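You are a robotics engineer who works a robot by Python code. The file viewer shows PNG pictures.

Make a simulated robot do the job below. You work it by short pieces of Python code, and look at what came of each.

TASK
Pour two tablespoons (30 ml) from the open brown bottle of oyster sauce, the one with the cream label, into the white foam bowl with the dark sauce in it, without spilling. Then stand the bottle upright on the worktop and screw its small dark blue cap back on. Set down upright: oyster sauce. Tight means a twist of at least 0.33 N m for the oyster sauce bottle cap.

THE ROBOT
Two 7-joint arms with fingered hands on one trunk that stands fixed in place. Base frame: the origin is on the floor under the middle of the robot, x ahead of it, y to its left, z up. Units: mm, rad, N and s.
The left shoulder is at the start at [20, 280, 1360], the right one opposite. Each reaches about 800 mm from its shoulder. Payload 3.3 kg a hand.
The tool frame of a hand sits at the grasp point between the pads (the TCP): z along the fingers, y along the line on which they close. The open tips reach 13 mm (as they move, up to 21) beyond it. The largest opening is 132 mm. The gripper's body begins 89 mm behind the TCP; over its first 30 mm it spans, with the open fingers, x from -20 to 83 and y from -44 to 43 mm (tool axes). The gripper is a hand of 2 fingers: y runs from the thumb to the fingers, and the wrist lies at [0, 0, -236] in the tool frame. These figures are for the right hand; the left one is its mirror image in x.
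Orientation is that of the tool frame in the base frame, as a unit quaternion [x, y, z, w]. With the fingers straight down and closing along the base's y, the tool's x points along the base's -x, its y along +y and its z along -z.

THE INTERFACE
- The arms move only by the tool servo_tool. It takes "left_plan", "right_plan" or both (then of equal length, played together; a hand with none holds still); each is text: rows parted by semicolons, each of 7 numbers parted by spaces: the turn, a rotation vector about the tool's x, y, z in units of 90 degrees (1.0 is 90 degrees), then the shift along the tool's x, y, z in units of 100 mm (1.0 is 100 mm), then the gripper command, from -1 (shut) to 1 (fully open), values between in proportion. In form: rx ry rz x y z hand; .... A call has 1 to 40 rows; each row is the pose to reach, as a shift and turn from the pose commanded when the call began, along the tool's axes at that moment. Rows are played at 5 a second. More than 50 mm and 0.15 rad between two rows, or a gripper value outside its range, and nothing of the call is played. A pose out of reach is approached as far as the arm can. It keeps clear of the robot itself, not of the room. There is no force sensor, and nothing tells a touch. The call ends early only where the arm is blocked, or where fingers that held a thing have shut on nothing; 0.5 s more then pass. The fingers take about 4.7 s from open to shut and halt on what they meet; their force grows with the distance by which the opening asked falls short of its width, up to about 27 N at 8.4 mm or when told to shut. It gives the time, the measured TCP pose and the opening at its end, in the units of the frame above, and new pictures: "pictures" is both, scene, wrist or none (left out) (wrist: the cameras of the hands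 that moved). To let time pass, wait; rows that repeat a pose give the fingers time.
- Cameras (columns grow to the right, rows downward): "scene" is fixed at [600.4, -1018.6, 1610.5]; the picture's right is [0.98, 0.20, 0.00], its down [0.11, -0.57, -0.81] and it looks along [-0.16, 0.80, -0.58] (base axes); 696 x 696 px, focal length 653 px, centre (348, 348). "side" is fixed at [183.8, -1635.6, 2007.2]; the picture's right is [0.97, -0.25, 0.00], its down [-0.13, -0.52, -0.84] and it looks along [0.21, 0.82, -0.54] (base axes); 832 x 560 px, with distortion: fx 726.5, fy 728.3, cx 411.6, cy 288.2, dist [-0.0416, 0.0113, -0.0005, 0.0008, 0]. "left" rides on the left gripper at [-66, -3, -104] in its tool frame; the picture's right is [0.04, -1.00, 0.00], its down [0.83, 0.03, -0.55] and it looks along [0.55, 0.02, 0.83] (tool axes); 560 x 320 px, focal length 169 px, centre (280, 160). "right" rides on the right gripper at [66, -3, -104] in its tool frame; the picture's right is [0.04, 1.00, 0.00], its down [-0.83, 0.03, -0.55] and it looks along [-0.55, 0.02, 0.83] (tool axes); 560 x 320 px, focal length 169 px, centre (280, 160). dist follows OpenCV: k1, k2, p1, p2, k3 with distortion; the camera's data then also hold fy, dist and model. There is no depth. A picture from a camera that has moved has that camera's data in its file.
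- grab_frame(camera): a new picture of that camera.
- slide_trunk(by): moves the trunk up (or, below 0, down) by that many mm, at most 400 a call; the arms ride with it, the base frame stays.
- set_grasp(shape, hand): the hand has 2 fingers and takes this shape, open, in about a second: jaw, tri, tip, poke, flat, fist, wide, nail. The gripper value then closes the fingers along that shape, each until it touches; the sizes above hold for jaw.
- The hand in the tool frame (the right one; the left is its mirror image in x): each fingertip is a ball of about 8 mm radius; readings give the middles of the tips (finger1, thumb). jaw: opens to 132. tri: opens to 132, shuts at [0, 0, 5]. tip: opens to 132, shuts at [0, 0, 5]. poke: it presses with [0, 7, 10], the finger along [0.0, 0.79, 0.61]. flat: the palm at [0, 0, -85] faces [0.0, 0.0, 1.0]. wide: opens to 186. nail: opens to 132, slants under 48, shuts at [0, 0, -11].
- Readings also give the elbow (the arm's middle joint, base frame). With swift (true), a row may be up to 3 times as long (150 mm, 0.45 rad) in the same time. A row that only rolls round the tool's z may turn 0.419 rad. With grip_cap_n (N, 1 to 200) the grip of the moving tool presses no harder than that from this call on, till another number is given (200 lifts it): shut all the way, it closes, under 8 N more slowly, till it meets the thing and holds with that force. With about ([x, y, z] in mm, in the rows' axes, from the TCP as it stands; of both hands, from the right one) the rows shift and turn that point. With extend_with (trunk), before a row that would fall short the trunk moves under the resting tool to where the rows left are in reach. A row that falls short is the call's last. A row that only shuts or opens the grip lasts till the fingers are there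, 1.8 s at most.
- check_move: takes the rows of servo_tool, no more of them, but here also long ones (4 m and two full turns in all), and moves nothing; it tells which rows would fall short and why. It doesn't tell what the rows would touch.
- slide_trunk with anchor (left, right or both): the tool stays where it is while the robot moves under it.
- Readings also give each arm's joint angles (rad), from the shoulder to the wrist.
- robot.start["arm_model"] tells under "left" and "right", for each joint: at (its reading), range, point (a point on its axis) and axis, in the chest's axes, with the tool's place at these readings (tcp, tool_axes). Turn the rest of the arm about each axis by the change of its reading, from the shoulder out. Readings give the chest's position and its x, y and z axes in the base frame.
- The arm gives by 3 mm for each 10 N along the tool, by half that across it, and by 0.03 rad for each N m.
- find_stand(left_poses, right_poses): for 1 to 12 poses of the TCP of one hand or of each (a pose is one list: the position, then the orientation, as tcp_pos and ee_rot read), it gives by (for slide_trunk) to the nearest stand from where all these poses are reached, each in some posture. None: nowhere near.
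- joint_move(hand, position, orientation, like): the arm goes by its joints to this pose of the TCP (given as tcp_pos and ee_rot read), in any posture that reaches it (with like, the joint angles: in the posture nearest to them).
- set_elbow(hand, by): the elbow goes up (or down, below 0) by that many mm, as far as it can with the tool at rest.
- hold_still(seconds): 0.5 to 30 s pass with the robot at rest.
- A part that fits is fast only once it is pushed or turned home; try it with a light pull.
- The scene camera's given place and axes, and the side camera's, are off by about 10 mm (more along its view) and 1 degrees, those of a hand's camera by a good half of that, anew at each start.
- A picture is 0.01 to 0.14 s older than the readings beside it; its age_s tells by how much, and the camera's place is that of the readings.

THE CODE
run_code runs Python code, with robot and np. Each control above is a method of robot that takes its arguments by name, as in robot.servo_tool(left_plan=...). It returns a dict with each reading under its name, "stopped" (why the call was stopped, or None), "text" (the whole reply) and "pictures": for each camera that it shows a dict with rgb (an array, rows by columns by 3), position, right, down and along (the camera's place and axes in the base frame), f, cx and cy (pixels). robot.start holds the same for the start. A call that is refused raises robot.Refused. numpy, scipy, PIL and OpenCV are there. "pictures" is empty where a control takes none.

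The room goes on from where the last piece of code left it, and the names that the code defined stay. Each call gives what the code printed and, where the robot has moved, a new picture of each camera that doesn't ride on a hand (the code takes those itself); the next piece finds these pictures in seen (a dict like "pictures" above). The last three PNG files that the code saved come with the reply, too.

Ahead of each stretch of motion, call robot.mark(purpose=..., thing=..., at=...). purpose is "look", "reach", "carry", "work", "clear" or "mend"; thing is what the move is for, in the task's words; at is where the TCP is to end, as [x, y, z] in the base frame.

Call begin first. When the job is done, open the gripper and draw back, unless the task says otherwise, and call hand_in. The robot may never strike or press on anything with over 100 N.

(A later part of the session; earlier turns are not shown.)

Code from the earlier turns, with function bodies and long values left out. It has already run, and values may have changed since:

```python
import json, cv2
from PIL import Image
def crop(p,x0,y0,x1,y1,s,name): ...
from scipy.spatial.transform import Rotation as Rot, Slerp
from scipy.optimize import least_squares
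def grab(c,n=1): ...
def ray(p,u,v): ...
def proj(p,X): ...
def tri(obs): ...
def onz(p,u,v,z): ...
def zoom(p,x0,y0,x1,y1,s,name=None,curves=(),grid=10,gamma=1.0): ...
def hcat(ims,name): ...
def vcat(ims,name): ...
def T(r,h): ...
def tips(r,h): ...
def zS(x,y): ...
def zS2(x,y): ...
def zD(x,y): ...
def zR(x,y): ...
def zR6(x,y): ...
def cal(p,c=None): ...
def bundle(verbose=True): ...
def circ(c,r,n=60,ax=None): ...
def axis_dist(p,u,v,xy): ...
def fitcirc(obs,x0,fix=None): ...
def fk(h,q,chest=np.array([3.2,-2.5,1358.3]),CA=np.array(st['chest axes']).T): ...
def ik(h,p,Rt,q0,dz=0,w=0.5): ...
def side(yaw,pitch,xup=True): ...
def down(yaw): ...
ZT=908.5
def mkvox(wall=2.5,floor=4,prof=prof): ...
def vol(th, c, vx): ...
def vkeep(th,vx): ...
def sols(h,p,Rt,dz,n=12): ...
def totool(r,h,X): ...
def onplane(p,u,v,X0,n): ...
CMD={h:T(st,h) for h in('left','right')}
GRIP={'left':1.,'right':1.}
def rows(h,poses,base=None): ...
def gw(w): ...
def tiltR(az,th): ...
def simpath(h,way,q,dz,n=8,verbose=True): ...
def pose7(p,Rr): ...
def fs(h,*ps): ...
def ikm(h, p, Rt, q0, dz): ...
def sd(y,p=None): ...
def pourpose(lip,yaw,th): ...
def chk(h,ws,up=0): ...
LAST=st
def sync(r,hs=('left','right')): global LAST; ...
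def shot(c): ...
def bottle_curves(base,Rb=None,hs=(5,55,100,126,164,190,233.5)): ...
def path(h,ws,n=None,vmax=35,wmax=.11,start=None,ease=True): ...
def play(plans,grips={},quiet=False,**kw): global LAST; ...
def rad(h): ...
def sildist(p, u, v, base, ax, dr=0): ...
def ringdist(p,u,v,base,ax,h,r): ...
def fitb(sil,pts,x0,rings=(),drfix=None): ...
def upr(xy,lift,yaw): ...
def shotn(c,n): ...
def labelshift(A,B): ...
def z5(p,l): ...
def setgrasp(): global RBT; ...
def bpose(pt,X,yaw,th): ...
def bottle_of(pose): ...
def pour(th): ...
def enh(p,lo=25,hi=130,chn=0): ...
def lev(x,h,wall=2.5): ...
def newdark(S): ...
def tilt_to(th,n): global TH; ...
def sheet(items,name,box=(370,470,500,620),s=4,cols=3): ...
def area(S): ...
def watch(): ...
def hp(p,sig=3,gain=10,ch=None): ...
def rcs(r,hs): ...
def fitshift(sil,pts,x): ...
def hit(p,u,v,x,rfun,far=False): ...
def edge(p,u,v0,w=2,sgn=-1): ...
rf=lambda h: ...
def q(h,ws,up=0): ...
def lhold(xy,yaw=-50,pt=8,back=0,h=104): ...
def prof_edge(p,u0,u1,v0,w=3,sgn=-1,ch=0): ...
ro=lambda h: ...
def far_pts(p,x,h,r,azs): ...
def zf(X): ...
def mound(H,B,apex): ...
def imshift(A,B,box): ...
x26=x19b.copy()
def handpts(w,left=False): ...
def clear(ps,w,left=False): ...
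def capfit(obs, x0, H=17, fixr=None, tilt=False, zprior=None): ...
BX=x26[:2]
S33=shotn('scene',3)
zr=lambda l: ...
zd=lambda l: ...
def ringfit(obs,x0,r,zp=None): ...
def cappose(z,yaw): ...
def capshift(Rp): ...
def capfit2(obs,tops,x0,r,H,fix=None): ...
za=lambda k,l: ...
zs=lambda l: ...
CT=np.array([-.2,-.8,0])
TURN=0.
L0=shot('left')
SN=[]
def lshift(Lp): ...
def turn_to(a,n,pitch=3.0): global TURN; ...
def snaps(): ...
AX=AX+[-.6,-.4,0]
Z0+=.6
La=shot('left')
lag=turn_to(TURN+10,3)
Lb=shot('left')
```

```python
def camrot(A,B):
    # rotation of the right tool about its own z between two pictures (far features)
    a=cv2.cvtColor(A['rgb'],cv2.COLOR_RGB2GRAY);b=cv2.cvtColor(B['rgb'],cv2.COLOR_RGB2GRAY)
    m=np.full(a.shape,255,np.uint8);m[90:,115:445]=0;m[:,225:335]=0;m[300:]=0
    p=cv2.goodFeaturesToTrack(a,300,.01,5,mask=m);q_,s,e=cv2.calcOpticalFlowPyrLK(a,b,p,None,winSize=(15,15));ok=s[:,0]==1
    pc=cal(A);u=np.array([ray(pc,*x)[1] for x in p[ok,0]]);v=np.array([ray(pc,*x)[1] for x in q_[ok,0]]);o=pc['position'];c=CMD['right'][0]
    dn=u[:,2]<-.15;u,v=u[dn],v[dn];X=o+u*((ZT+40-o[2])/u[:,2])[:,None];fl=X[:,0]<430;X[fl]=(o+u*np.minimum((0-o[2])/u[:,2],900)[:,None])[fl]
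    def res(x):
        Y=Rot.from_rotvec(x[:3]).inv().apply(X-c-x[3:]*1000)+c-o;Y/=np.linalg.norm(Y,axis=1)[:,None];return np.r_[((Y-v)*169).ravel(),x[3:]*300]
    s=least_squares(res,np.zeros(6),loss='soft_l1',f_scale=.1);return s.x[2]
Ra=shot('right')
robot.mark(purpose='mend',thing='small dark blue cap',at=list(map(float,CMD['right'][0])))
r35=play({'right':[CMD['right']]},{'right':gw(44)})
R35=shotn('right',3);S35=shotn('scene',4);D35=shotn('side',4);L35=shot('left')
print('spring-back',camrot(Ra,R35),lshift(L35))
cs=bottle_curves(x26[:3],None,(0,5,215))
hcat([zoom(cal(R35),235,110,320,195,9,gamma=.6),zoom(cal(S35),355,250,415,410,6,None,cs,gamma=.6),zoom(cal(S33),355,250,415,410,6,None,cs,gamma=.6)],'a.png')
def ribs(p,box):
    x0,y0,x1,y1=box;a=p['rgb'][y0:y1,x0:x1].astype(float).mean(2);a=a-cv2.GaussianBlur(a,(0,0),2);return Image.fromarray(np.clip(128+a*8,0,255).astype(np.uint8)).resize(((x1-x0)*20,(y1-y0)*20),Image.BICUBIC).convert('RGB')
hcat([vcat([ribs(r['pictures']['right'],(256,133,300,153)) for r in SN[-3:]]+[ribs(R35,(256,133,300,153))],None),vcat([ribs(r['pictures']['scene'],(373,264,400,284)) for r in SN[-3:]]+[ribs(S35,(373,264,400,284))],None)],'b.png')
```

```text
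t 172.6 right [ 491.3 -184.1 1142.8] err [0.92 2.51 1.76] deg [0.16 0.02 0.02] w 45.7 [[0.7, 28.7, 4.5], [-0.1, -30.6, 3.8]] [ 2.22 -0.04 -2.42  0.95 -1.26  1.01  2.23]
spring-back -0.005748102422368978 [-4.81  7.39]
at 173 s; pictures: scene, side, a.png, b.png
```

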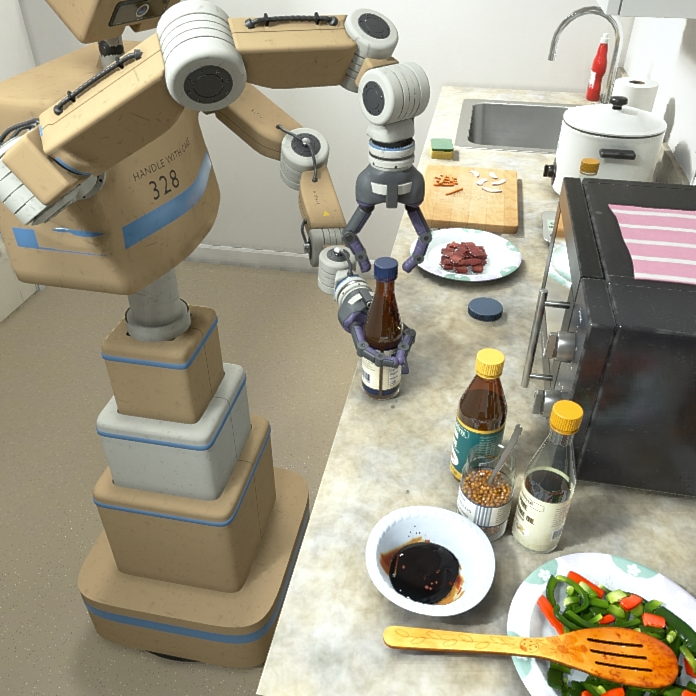

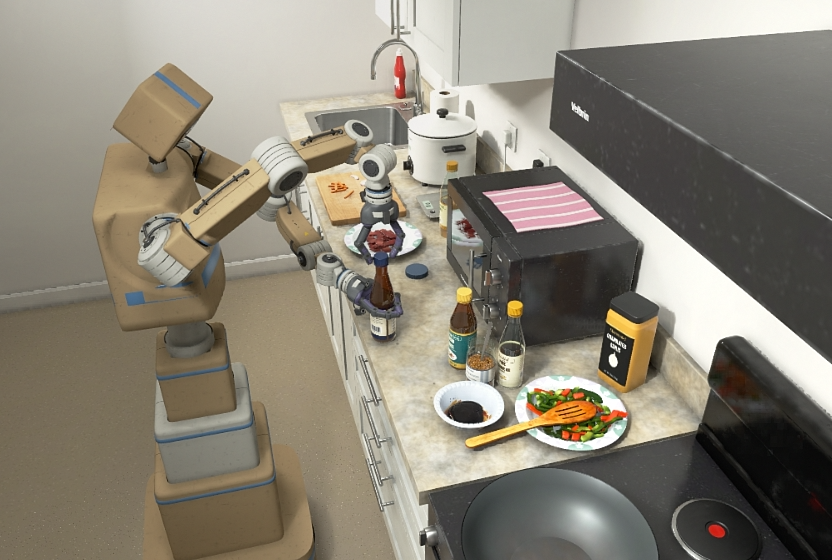

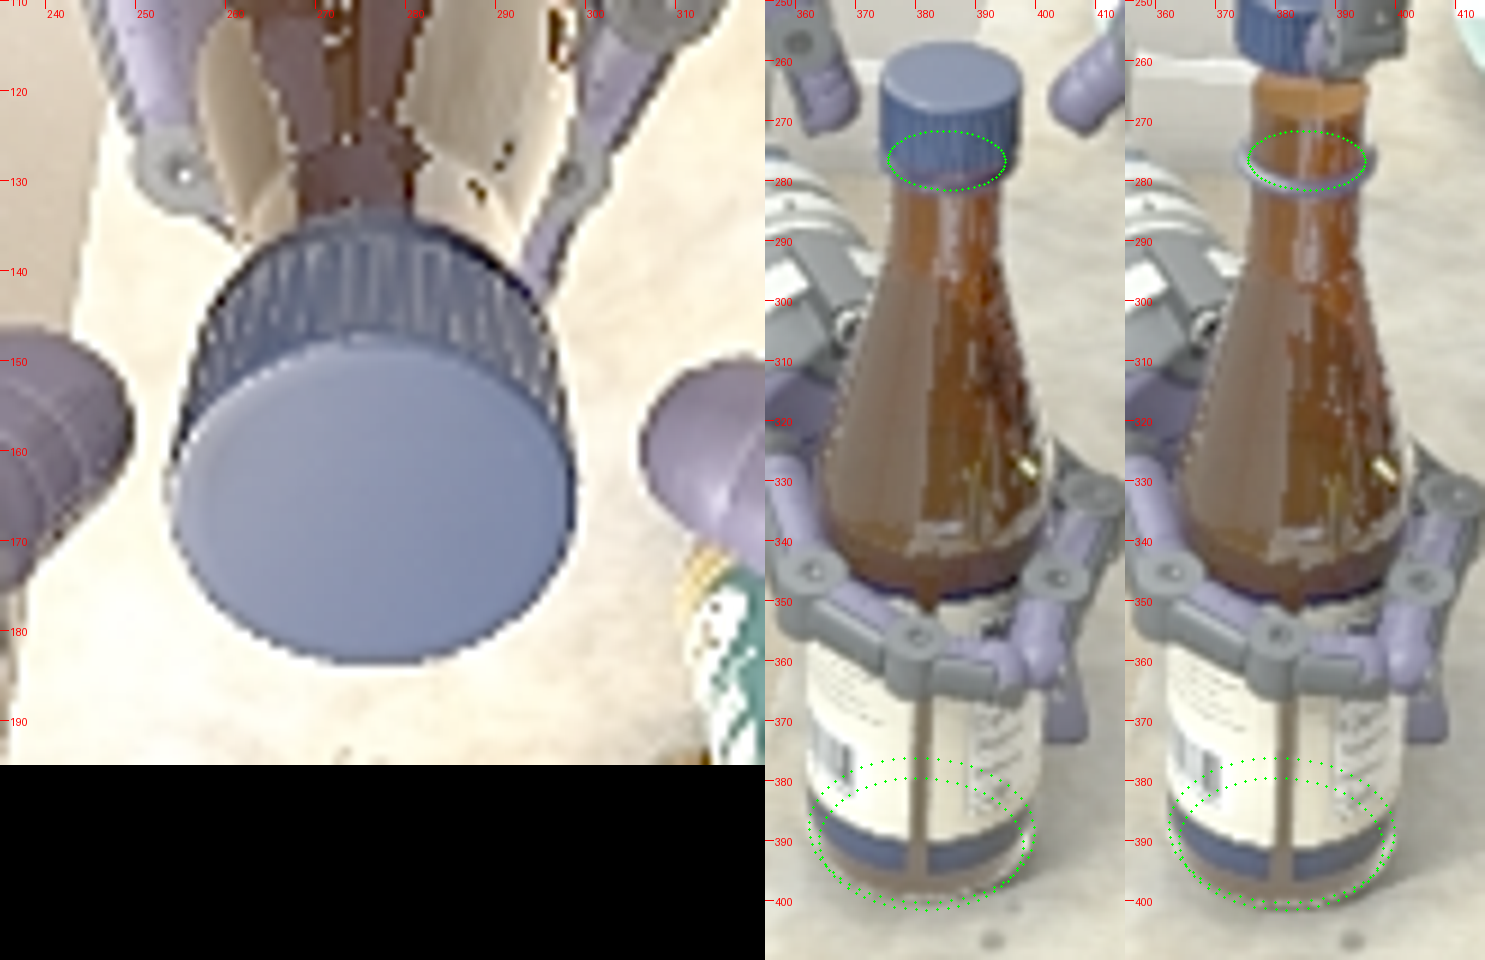

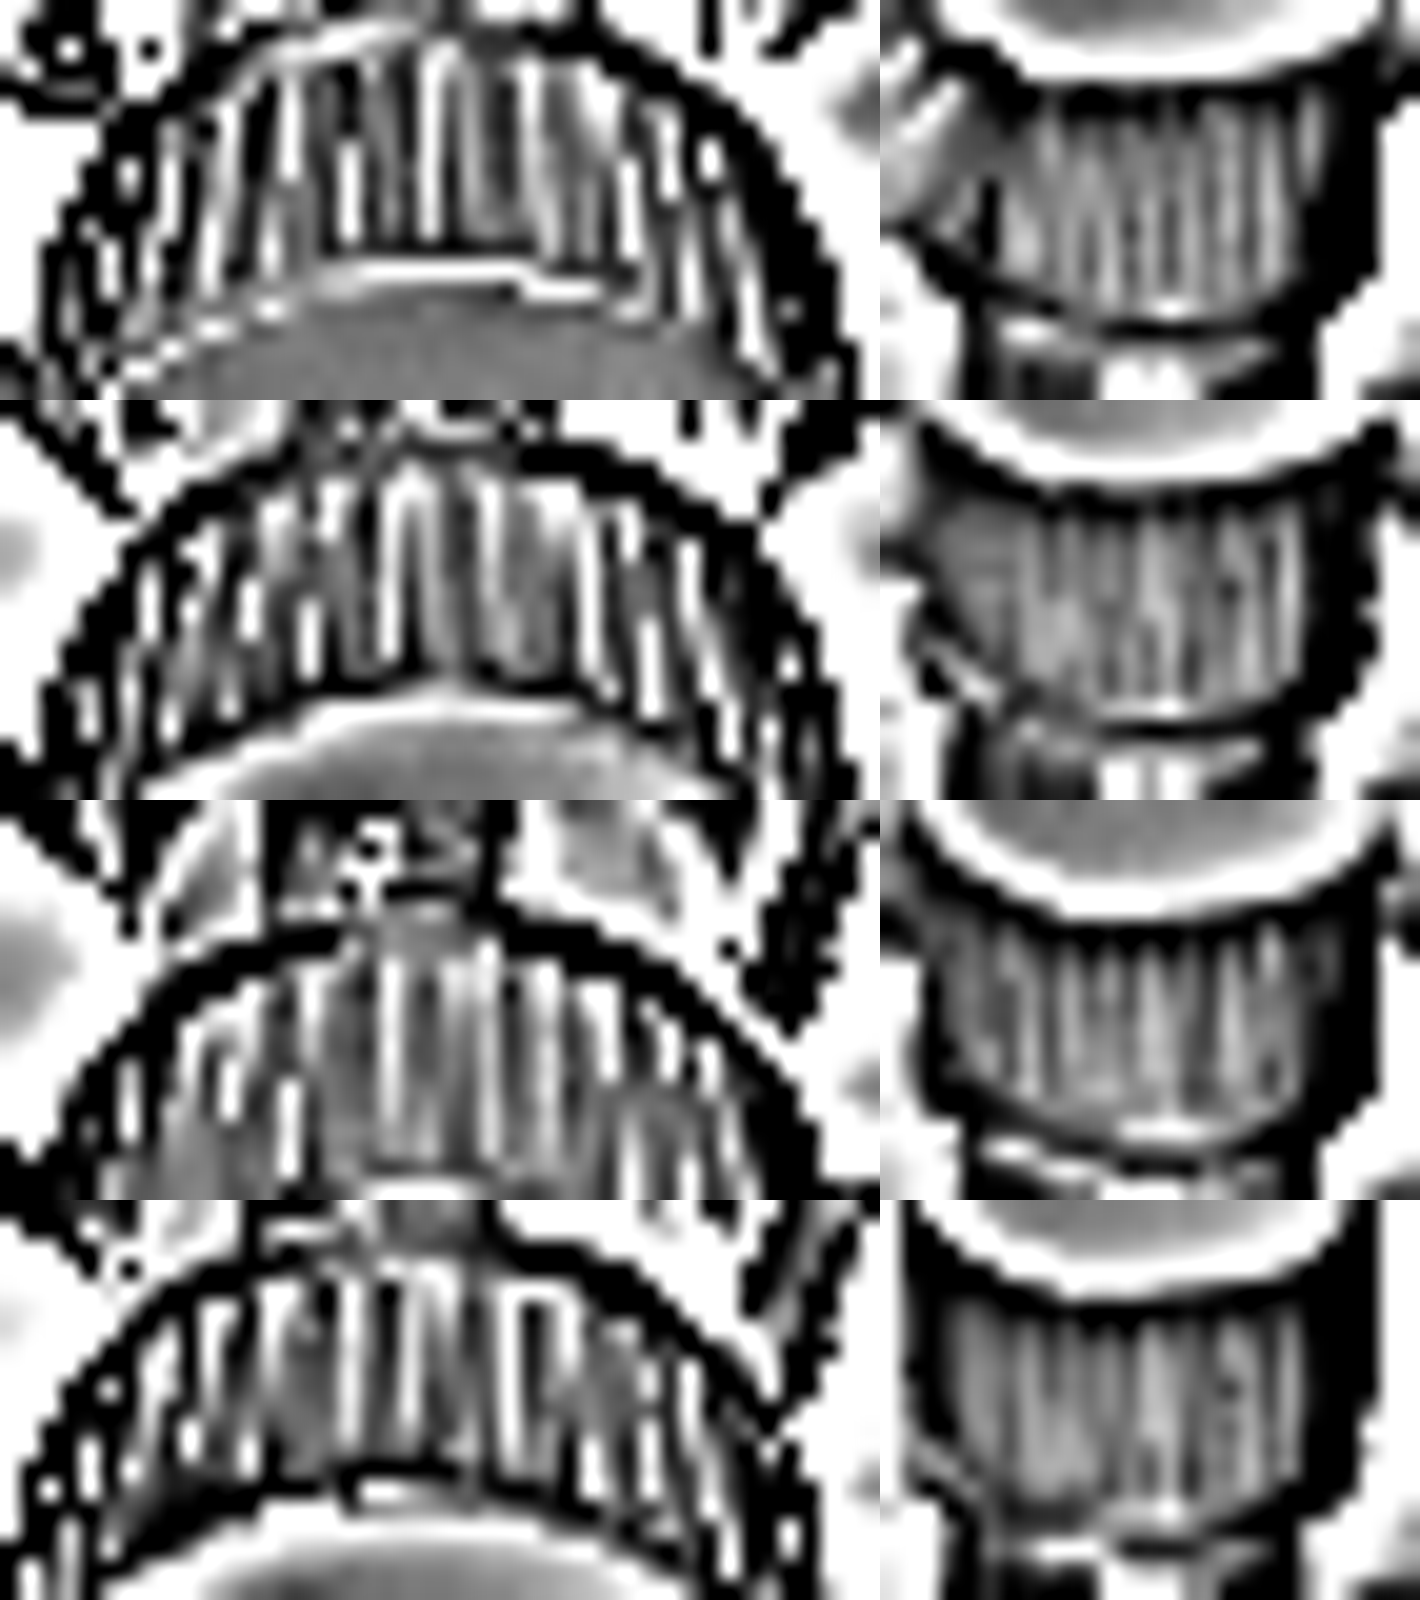

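```python
robot.mark(purpose='work',thing='screw the small dark blue cap on',at=list(map(float,CMD['right'][0])))
AX=AX+CMD['right'][1].apply([-.7,-1.2,0])
PZ=CMD['right'][0][2]-.8
r36=play({'right':[cappose(PZ,205-TURN)]*4},{'right':[gw(42),-1,-1,-1]},pictures='both');SN=[r36]
def lagof(r): return (T(r,'right')[1]*CMD['right'][1].inv()).as_rotvec()[2]
def capc(Rp): return imshift(r36['pictures']['right'],Rp,(262,172,294,192))
print('lag0',lagof(r36));Rprev=shot('right');acc=0;best=0
for i in range(5):
    TURN+=2;r=play({'right':[cappose(PZ,205-TURN)]},pictures='both');SN.append(r);Rn=shot('right')
    d=camrot(Rprev,Rn);acc+=np.radians(2)+d;Rprev=Rn;best=max(best,lagof(r))
    print('   turn',TURN,'lag %.4f cam %.4f'%(lagof(r),acc),'cap',capc(Rn),'bottle',lshift(shot('left')))
    if abs(capc(Rn)[1])>2.5 or lagof(r)>.016 or r['stopped']:break
snaps()
```

```text
t 174.3 right [ 489.  -186.1 1141.9] err [-0.35  1.44  1.66] deg [0.16 0.02 0.02] w 30.0 [[0.2, 21.7, 4.3], [0.3, -21.3, 4.5]] [ 2.22 -0.03 -2.4   0.97 -1.26  0.99  2.24]
lag0 0.00031436701143814884
t 175.3 right [ 489.2 -186.4 1142.1] err [-0.16  1.17  1.86] deg [ 0.31  0.19 -0.02] w 29.9 [[0.2, 21.7, 4.3], [0.3, -21.3, 4.5]] [ 2.22 -0.03 -2.4   0.96 -1.28  0.99  2.26]
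   turn 285 lag -0.0004 cam 0.0050 cap [ 0.15 -0.11] bottle [-5.2   7.29]
t 175.7 right [ 489.4 -186.7 1140.5] err [0.02 0.89 0.26] deg [-0.25  0.06  0.28] w 29.9 [[0.2, 21.7, 4.3], [0.3, -21.3, 4.5]] [ 2.22 -0.04 -2.4   0.95 -1.29  0.98  2.28]
   turn 287 lag 0.0048 cam 0.0136 cap [ 0.23 -0.29] bottle [-4.36  7.73]
t 176.7 right [ 489.4 -186.6 1140.5] err [0.01 1.02 0.26] deg [-0.17  0.15  0.16] w 29.9 [[0.2, 21.7, 4.3], [0.3, -21.3, 4.5]] [ 2.21 -0.04 -2.39  0.95 -1.31  0.98  2.31]
   turn 289 lag 0.0028 cam 0.0154 cap [ 0.22 -0.27] bottle [-3.47  7.69]
t 177.8 right [ 489.4 -186.2 1140.5] err [0.   1.45 0.26] deg [-0.17  0.16  1.03] w 29.7 [[0.2, 21.7, 4.3], [0.3, -21.3, 4.5]] [ 2.21 -0.04 -2.39  0.94 -1.31  0.98  2.32]
   turn 291 lag 0.0179 cam 0.0294 cap [ 0.28 -0.25] bottle [-3.03  7.57]
at 178 s; pictures: scene, side, a.png
```

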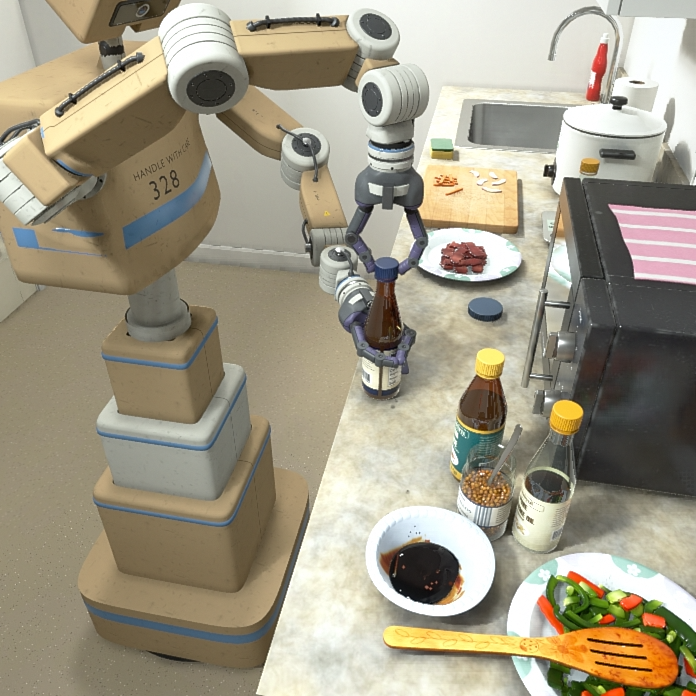

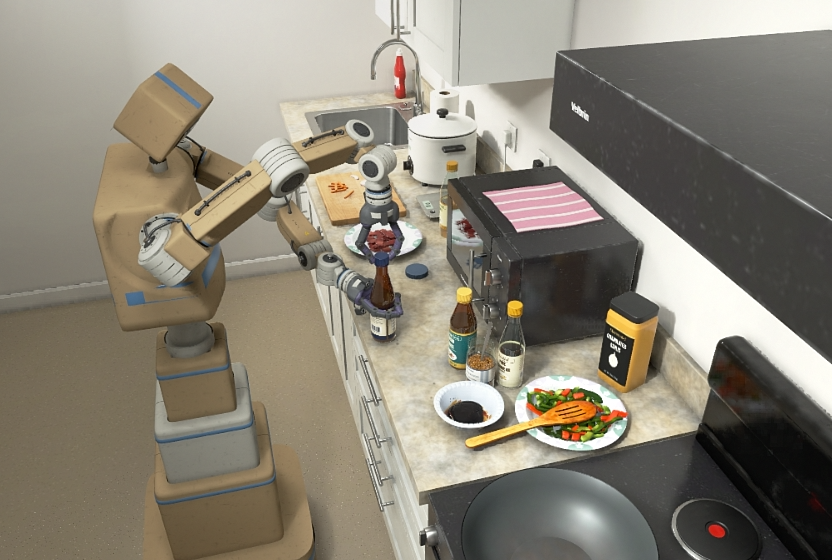

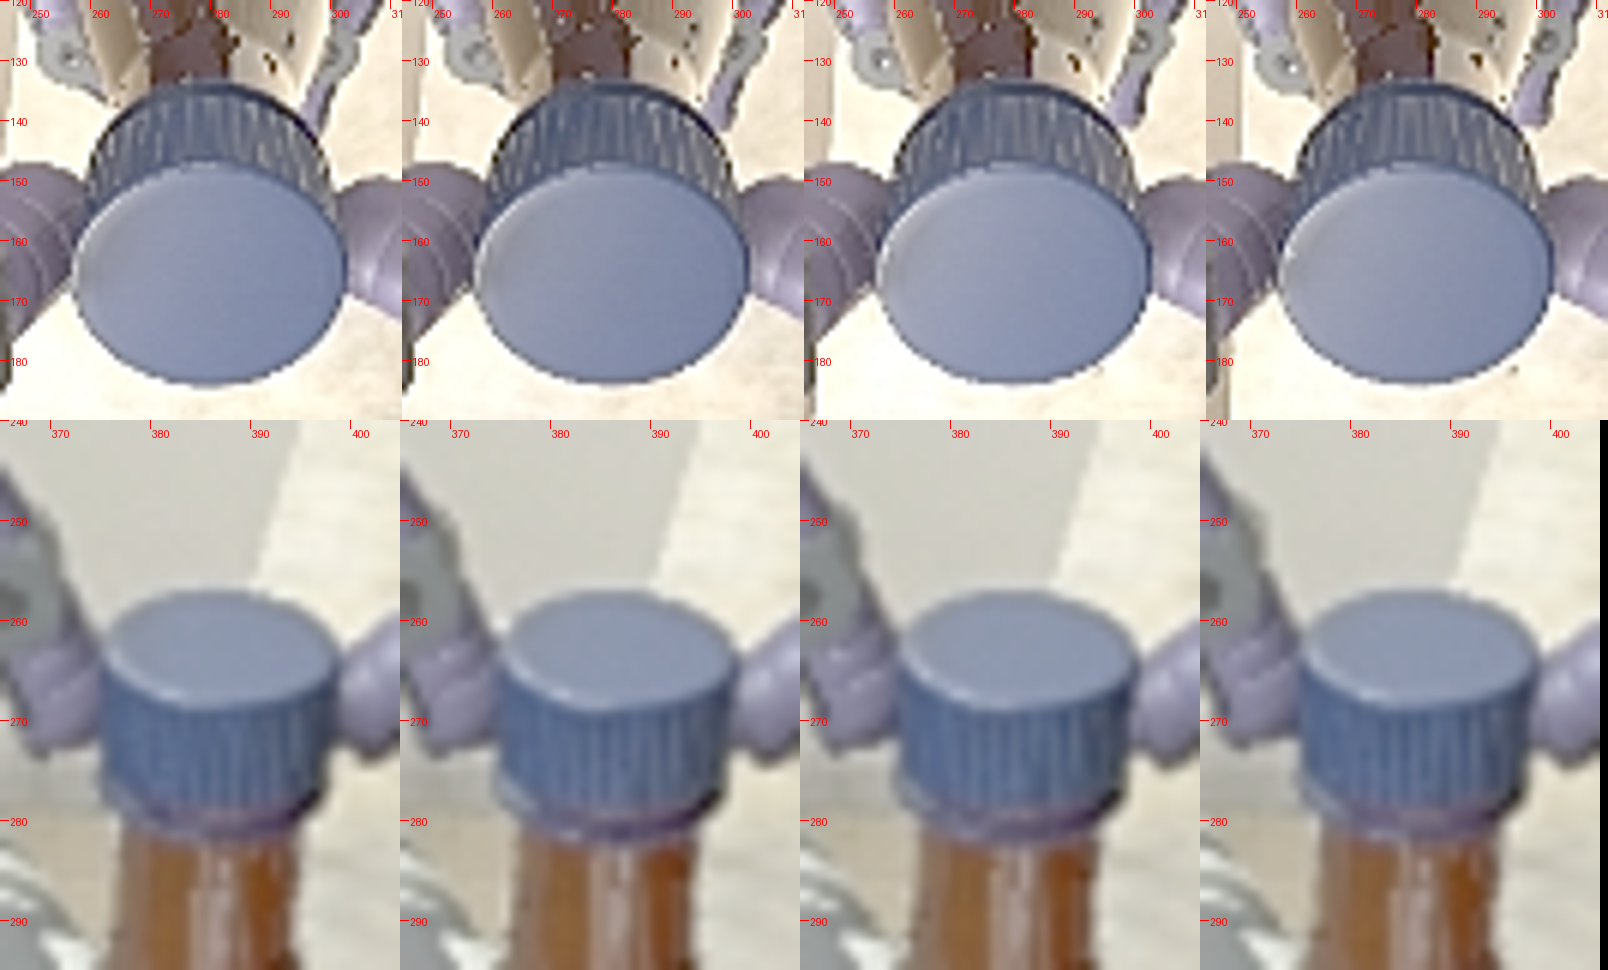

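```python
for i in range(3):
    r=play({'right':[cappose(PZ,205-TURN-1.5),cappose(PZ,205-TURN-3)]},pictures='both');TURN+=3;SN.append(r);Rn=shot('right')
    d=camrot(Rprev,Rn);acc+=np.radians(3)+d;Rprev=Rn
    print('   turn',TURN,'lag %.4f cam %.4f'%(lagof(r),acc),'cap',capc(Rn),'bottle',lshift(shot('left')),'left yaw',(T(r,'left')[1]*CMD['left'][1].inv()).as_rotvec()[2])
    if abs(capc(Rn)[1])>1.5 or lagof(r)>.022 or r['stopped']:break
snaps()
hcat([vcat([ribs(r['pictures']['right'],(256,134,302,149)) for r in SN[-6:]],None),vcat([ribs(r['pictures']['scene'],(373,267,400,282)) for r in SN[-6:]],None)],'b.png')
```

```text
t 178.9 right [ 490.3 -185.9 1141.8] err [0.89 1.79 1.56] deg [0.08 0.24 0.78] w 30.0 [[0.2, 21.7, 4.3], [0.3, -21.3, 4.5]] [ 2.2  -0.05 -2.39  0.91 -1.33  0.99  2.35]
   turn 294 lag 0.0137 cam 0.0382 cap [ 0.33 -0.18] bottle [-2.48  7.4 ] left yaw -0.021898187008139003
t 180.3 right [ 490.2 -186.2 1140.3] err [0.78 1.53 0.06] deg [ 0.32 -0.01  1.19] w 30.0 [[0.2, 21.7, 4.3], [0.3, -21.3, 4.5]] [ 2.2  -0.03 -2.36  0.94 -1.33  0.96  2.42]
   turn 297 lag 0.0208 cam 0.0448 cap [ 0.31 -0.23] bottle [-0.95  7.83] left yaw -0.020122799505034046
t 181.4 right [ 490.7 -187.7 1140.8] err [1.27 0.07 0.56] deg [-0.16  0.01  1.35] w 30.0 [[0.2, 21.7, 4.3], [0.3, -21.3, 4.5]] [ 2.21 -0.03 -2.38  0.95 -1.31  0.97  2.48]
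   turn 300 lag 0.0236 cam 0.0462 cap [ 0.31 -0.31] bottle [0.73 9.28] left yaw -0.021453840136207505
at 182 s; pictures: scene, side, a.png, b.png
```

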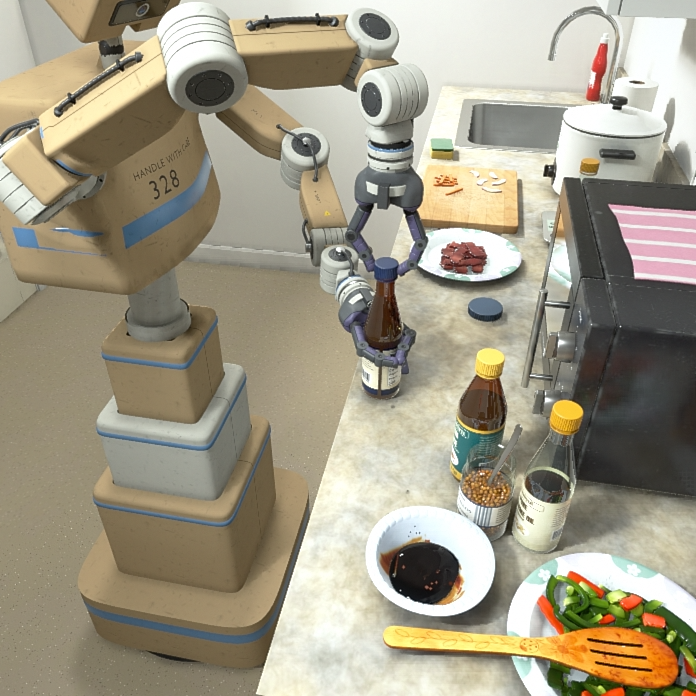

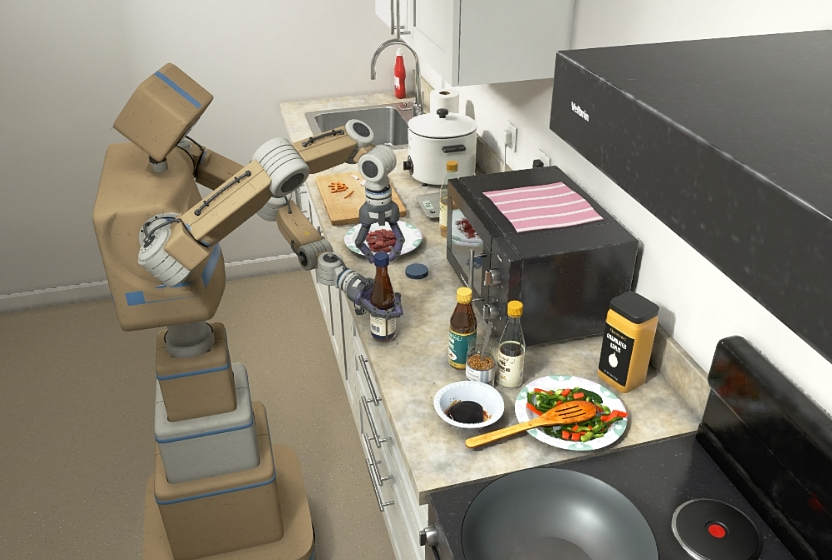

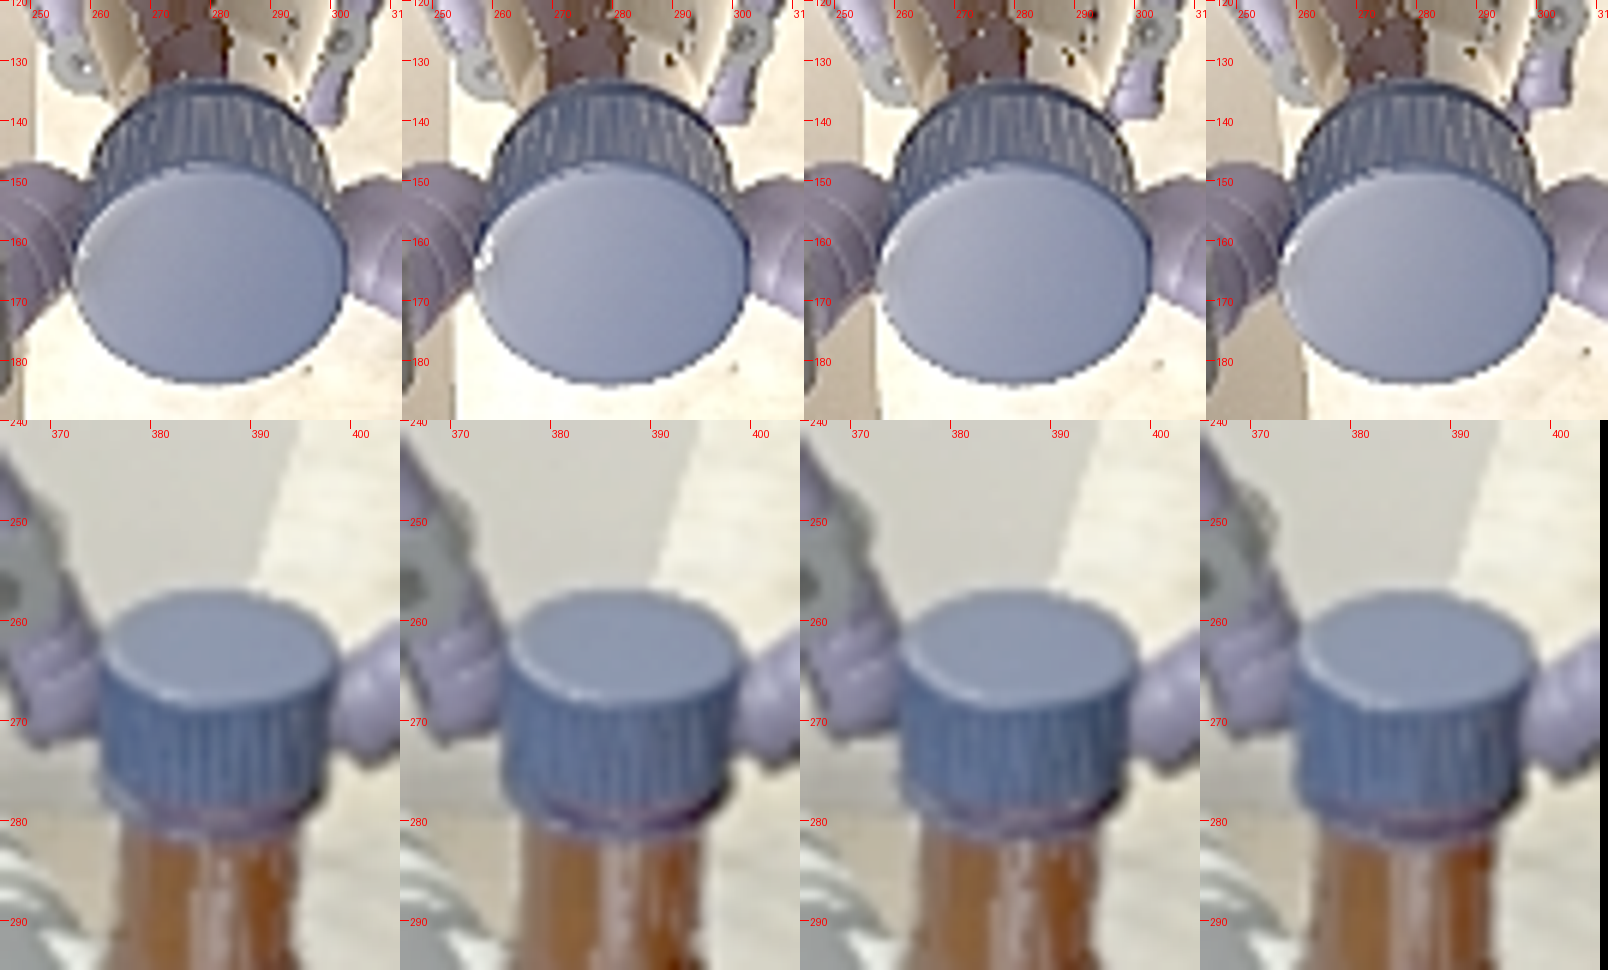

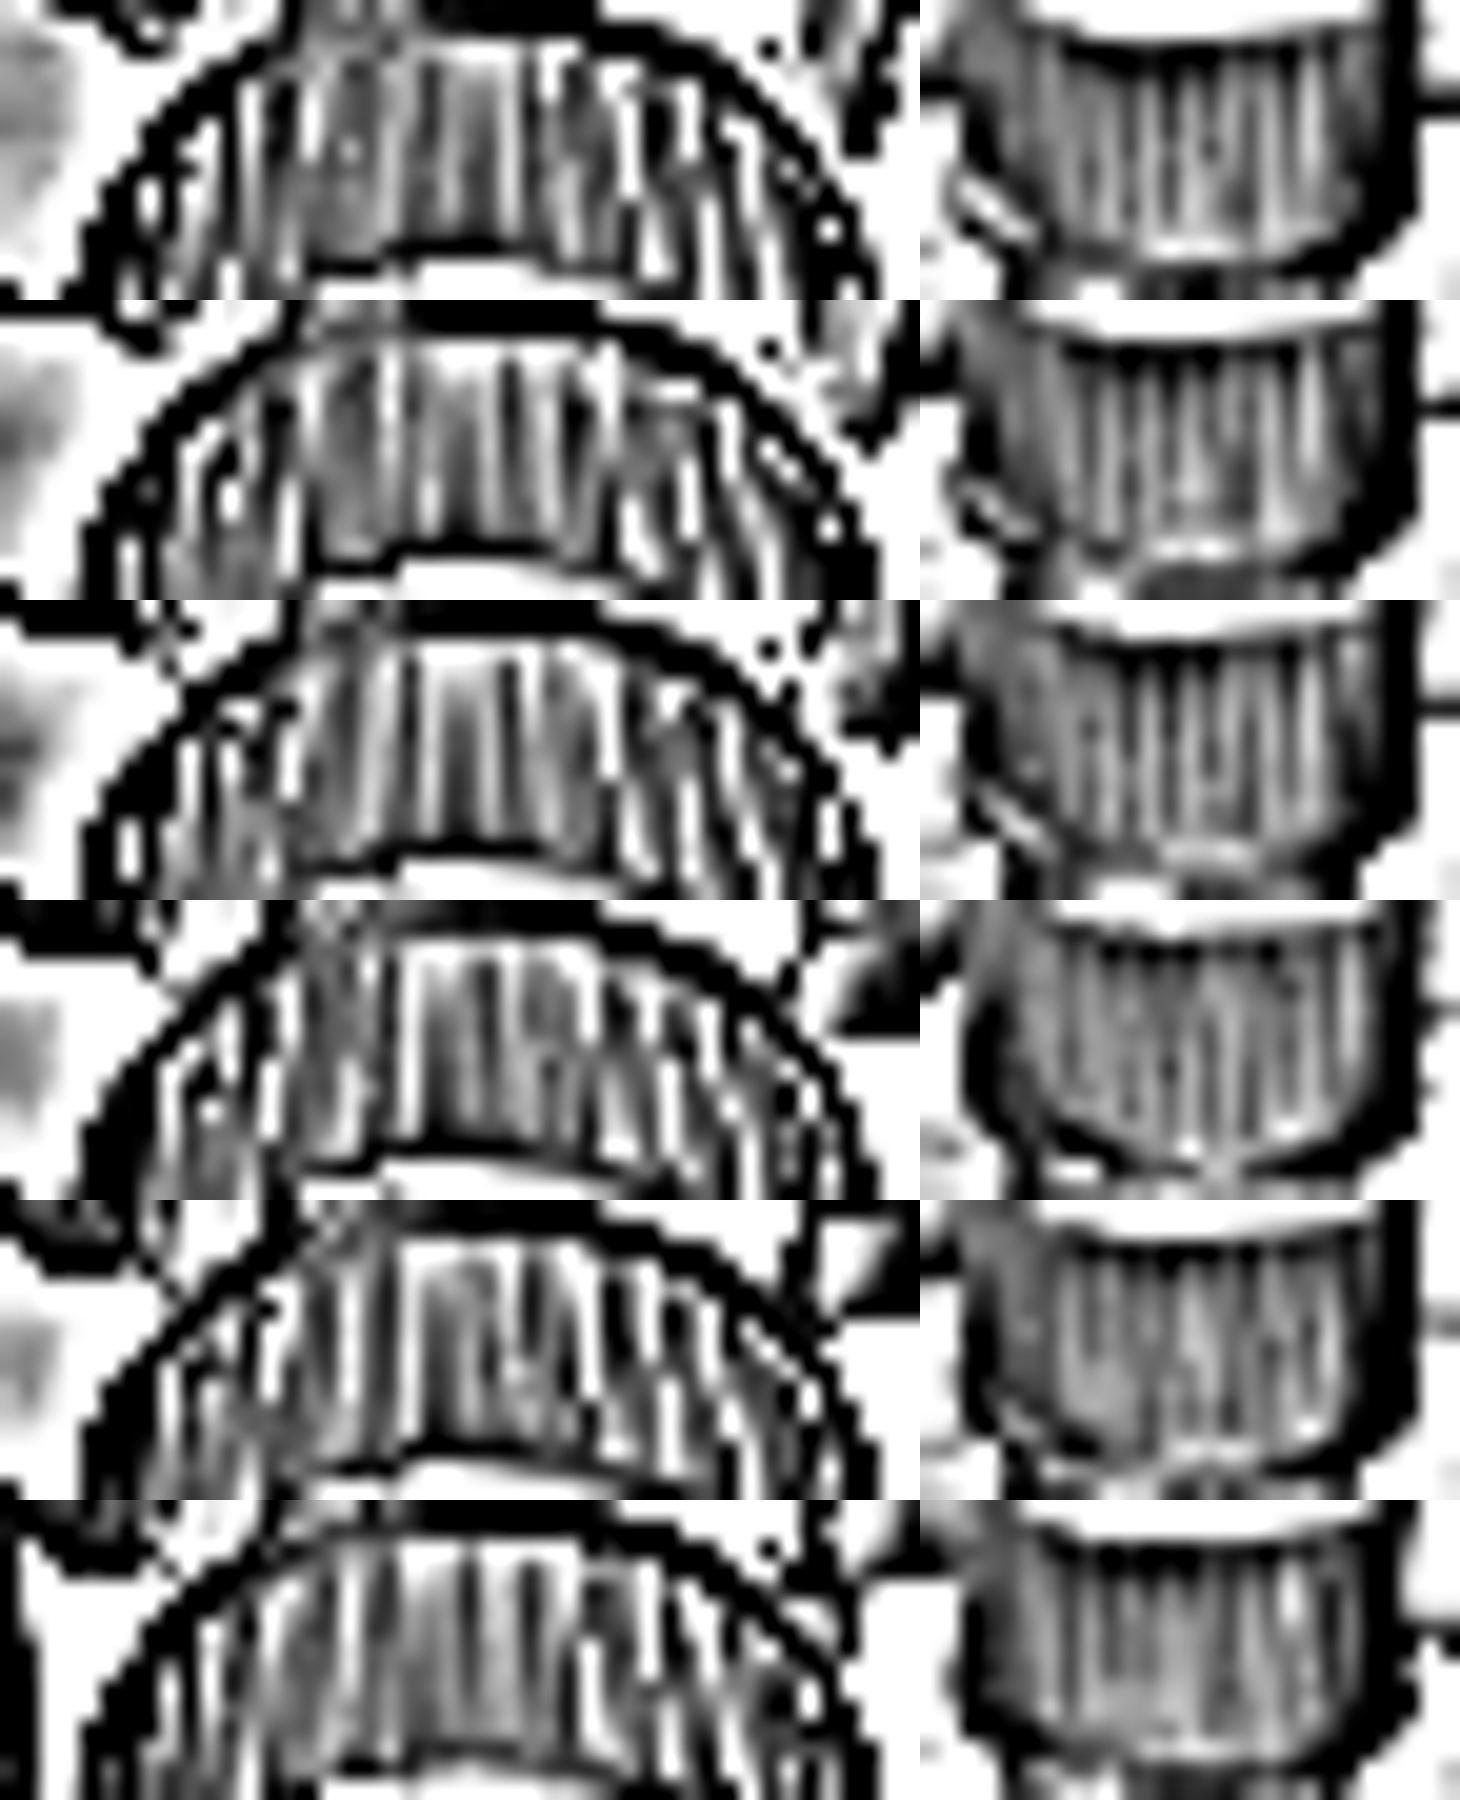

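```python
print(CMD['right'][0],CMD['right'][1].as_matrix().round(3))
print(CMD['left'][0],CMD['left'][1].as_matrix().round(3))
print(GRIP,BX)
print(LAST['text'])
from PIL import Image
for c in ('scene','left','right'):
    p=shot(c); Image.fromarray(p['rgb']).save(c+'_now.png')
```

```text
[ 489.43 -187.77 1140.24] [[ 0.09  1.    0.  ]
 [ 1.   -0.09  0.  ]
 [ 0.    0.   -1.  ]]
[ 518.37 -230.04 1001.68] [[ 0.08 -0.82  0.57]
 [-0.11 -0.57 -0.81]
 [ 0.99  0.   -0.14]]
{'left': -1.0, 'right': -1} [ 489.19 -189.13]
t: 181.4
left_tcp_pos: [517.7, -227.8, 1004.1]
left_ee_rot: [0.666, -0.357, 0.579, 0.308]
left_width: 8.2
left_shape: jaw
left_fingertips: [[0.0, 6.0, 2.2], [0.3, -5.6, 0.9]]
left_joint angles: [1.18, -0.262, -2.066, 0.836, 0.408, -0.206, -0.026]
left_elbow: [273.3, 181.9, 1151.5]
right_tcp_pos: [490.7, -187.7, 1140.8]
right_ee_rot: [0.729, 0.684, -0.001, 0.001]
right_width: 30.0
right_shape: jaw
right_fingertips: [[0.2, 21.7, 4.3], [0.3, -21.3, 4.5]]
right_joint angles: [2.211, -0.033, -2.379, 0.951, -1.309, 0.967, 2.482]
right_elbow: [270.6, -250.4, 1425.5]
right joints allow a turn about the tool's z of: [0.524, -5.76]
trunk travel left (down, up): [-553.0, 208.0]
chest position: [8.5, -0.7, 1271.7]
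chest axes: [[0.9999, 0.0, -0.0149], [0.0, 1.0, 0.0011], [0.0149, -0.0011, 0.9999]]
at 182 s; pictures: scene_now.png, left_now.png, right_now.png
```

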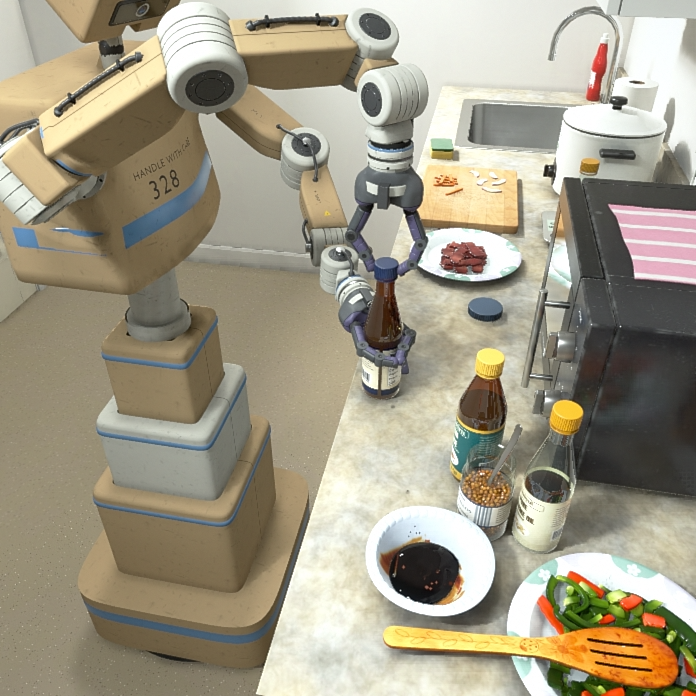

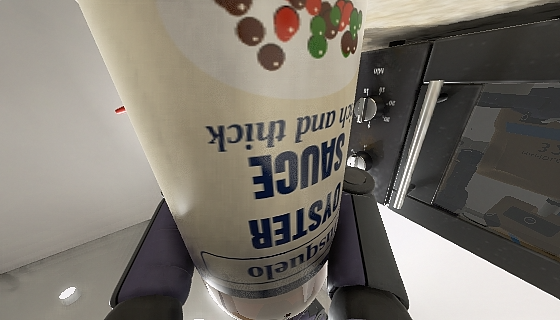

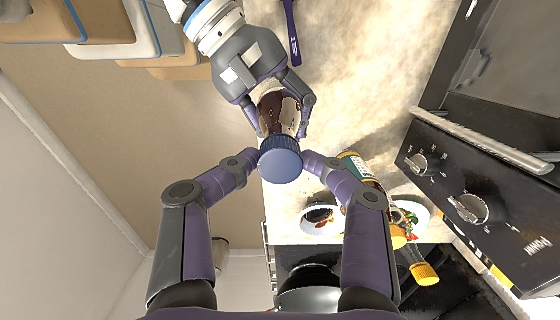

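```python
A={c:shot(c) for c in ('left','right')}
r0=LAST
pr,Rr=CMD['right']
chk('right',[(pr+[-3,-3,32],Rr),(np.array([400,-290,1200.]),down(-70))])
chk('left',[lhold(BX,-55,8,back=80,h=108),lhold(BX,-55,12,back=170,h=135)])
robot.mark(purpose='clear',thing='oyster sauce bottle cap',at=[400,-290,1200])
r=play({'right':[CMD['right']]},{'right':gw(62)})
B={c:shot(c) for c in ('left','right')}
for h in ('left','right'):
    print(h,(T(r,h)[1]*T(r0,h)[1].inv()).as_rotvec().round(4).tolist(),T(r,h)[0]-T(r0,h)[0])
try: print(camrot(A['right'],B['right']))
except Exception as e: print(e)
Image.fromarray(B['right']['rgb']).save('r.png')
```

```text
every row is in reach
right fingertips at the last pose, as now bent (base frame): [[420.0, -281.0, 1197.0], [380.0, -296.0, 1197.0]]
every row is in reach
left fingertips at the last pose, as now bent (base frame): [[416.0, -93.0, 1071.0], [424.0, -86.0, 1071.0]]
t 183.6 right [ 490.8 -187.5 1140.9] err [1.37 0.27 0.66] deg [-0.08 -0.08  0.22] w 62.1 [[-0.3, 39.0, 5.9], [1.0, -39.2, 3.7]] [ 2.21 -0.04 -2.38  0.94 -1.31  0.97  2.49]
left [0.0001, -0.0023, 0.0182] [ 0.1 -0.5  0. ]
right [0.0014, -0.0015, -0.0198] [0.1 0.2 0.1]
-0.015950930365979797
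at 184 s; pictures: scene, side, r.png
```

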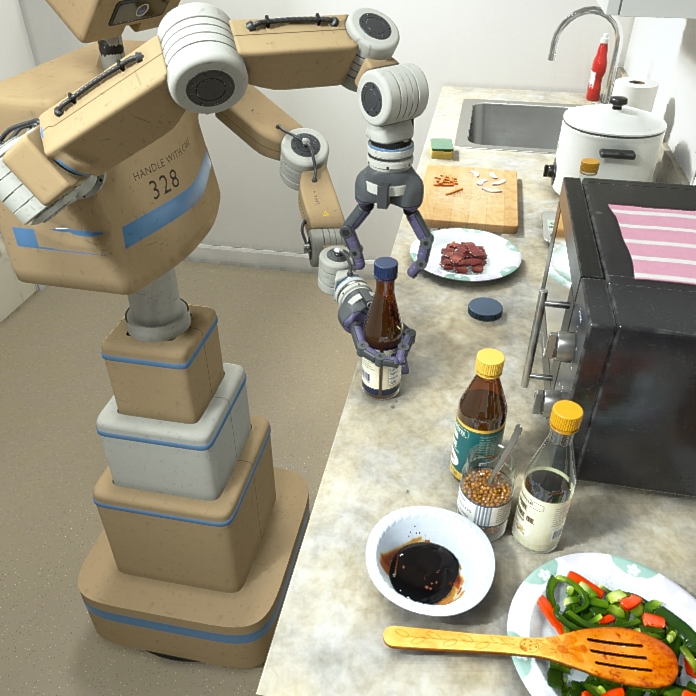

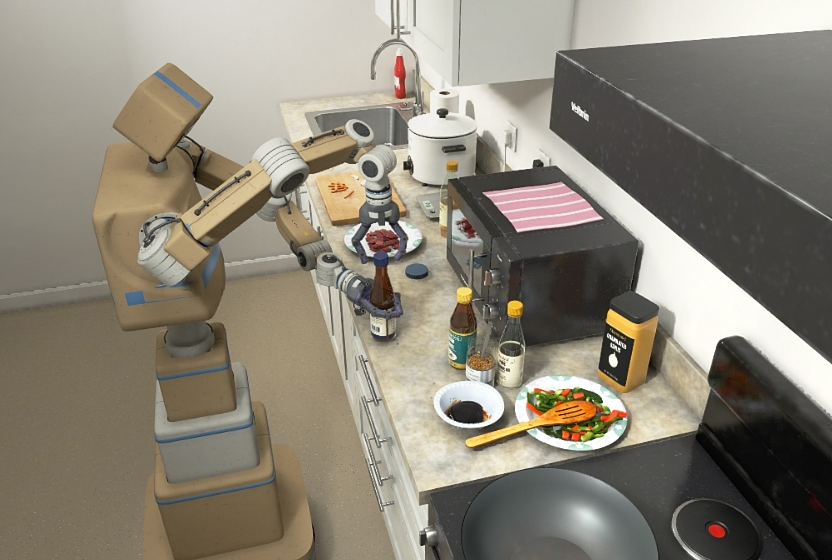

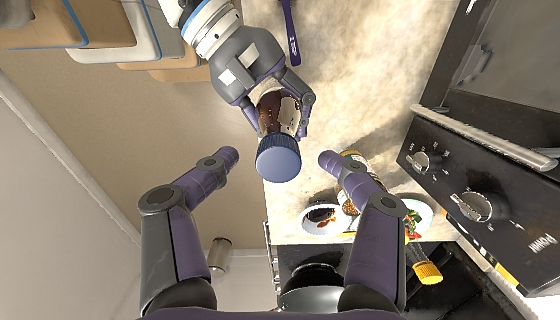

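```python
pr,Rr=CMD['right']
pR=path('right',[(pr+[-2,-18,30],Rr),(pr+[-15,-60,45],down(-88)),(np.array([390,-320,1200.]),down(-60))],n=14)
c=chk('right',pR)
if 'every row' in c['text']:
    robot.mark(purpose='clear',thing='oyster sauce bottle',at=[390,-320,1200])
    r=play({'right':pR,'left':[CMD['left']]*len(pR)},{'left':gw(96)})
    p=shot('left');Image.fromarray(p['rgb']).save('l.png')
    zoom(shot('scene'),320,240,450,420,5,'z.png',grid=0)
```

```text
every row is in reach
right fingertips at the last pose, as now bent (base frame): [[424.0, -299.0, 1196.0], [356.0, -338.0, 1197.0]]
t 187.0 right [ 389.9 -320.  1201.5] err [-0.1  0.   1.5] deg [ 0.31  0.08 -0.1 ] w 62.1 [[-0.3, 39.0, 5.9], [1.0, -39.2, 3.7]] [ 2.65  0.44 -2.47  1.63 -1.25  0.9   1.94]
t 187.0 left [ 517.8 -228.8 1004.3] err [-0.57  1.24  2.62] deg [ 0.26 -0.08 -0.18] w 96.2 [[0.2, 55.9, 6.2], [0.0, -55.8, 5.0]] [ 1.18 -0.26 -2.06  0.84  0.41 -0.23 -0.03]
at 187 s; pictures: scene, side, l.png, z.png
```

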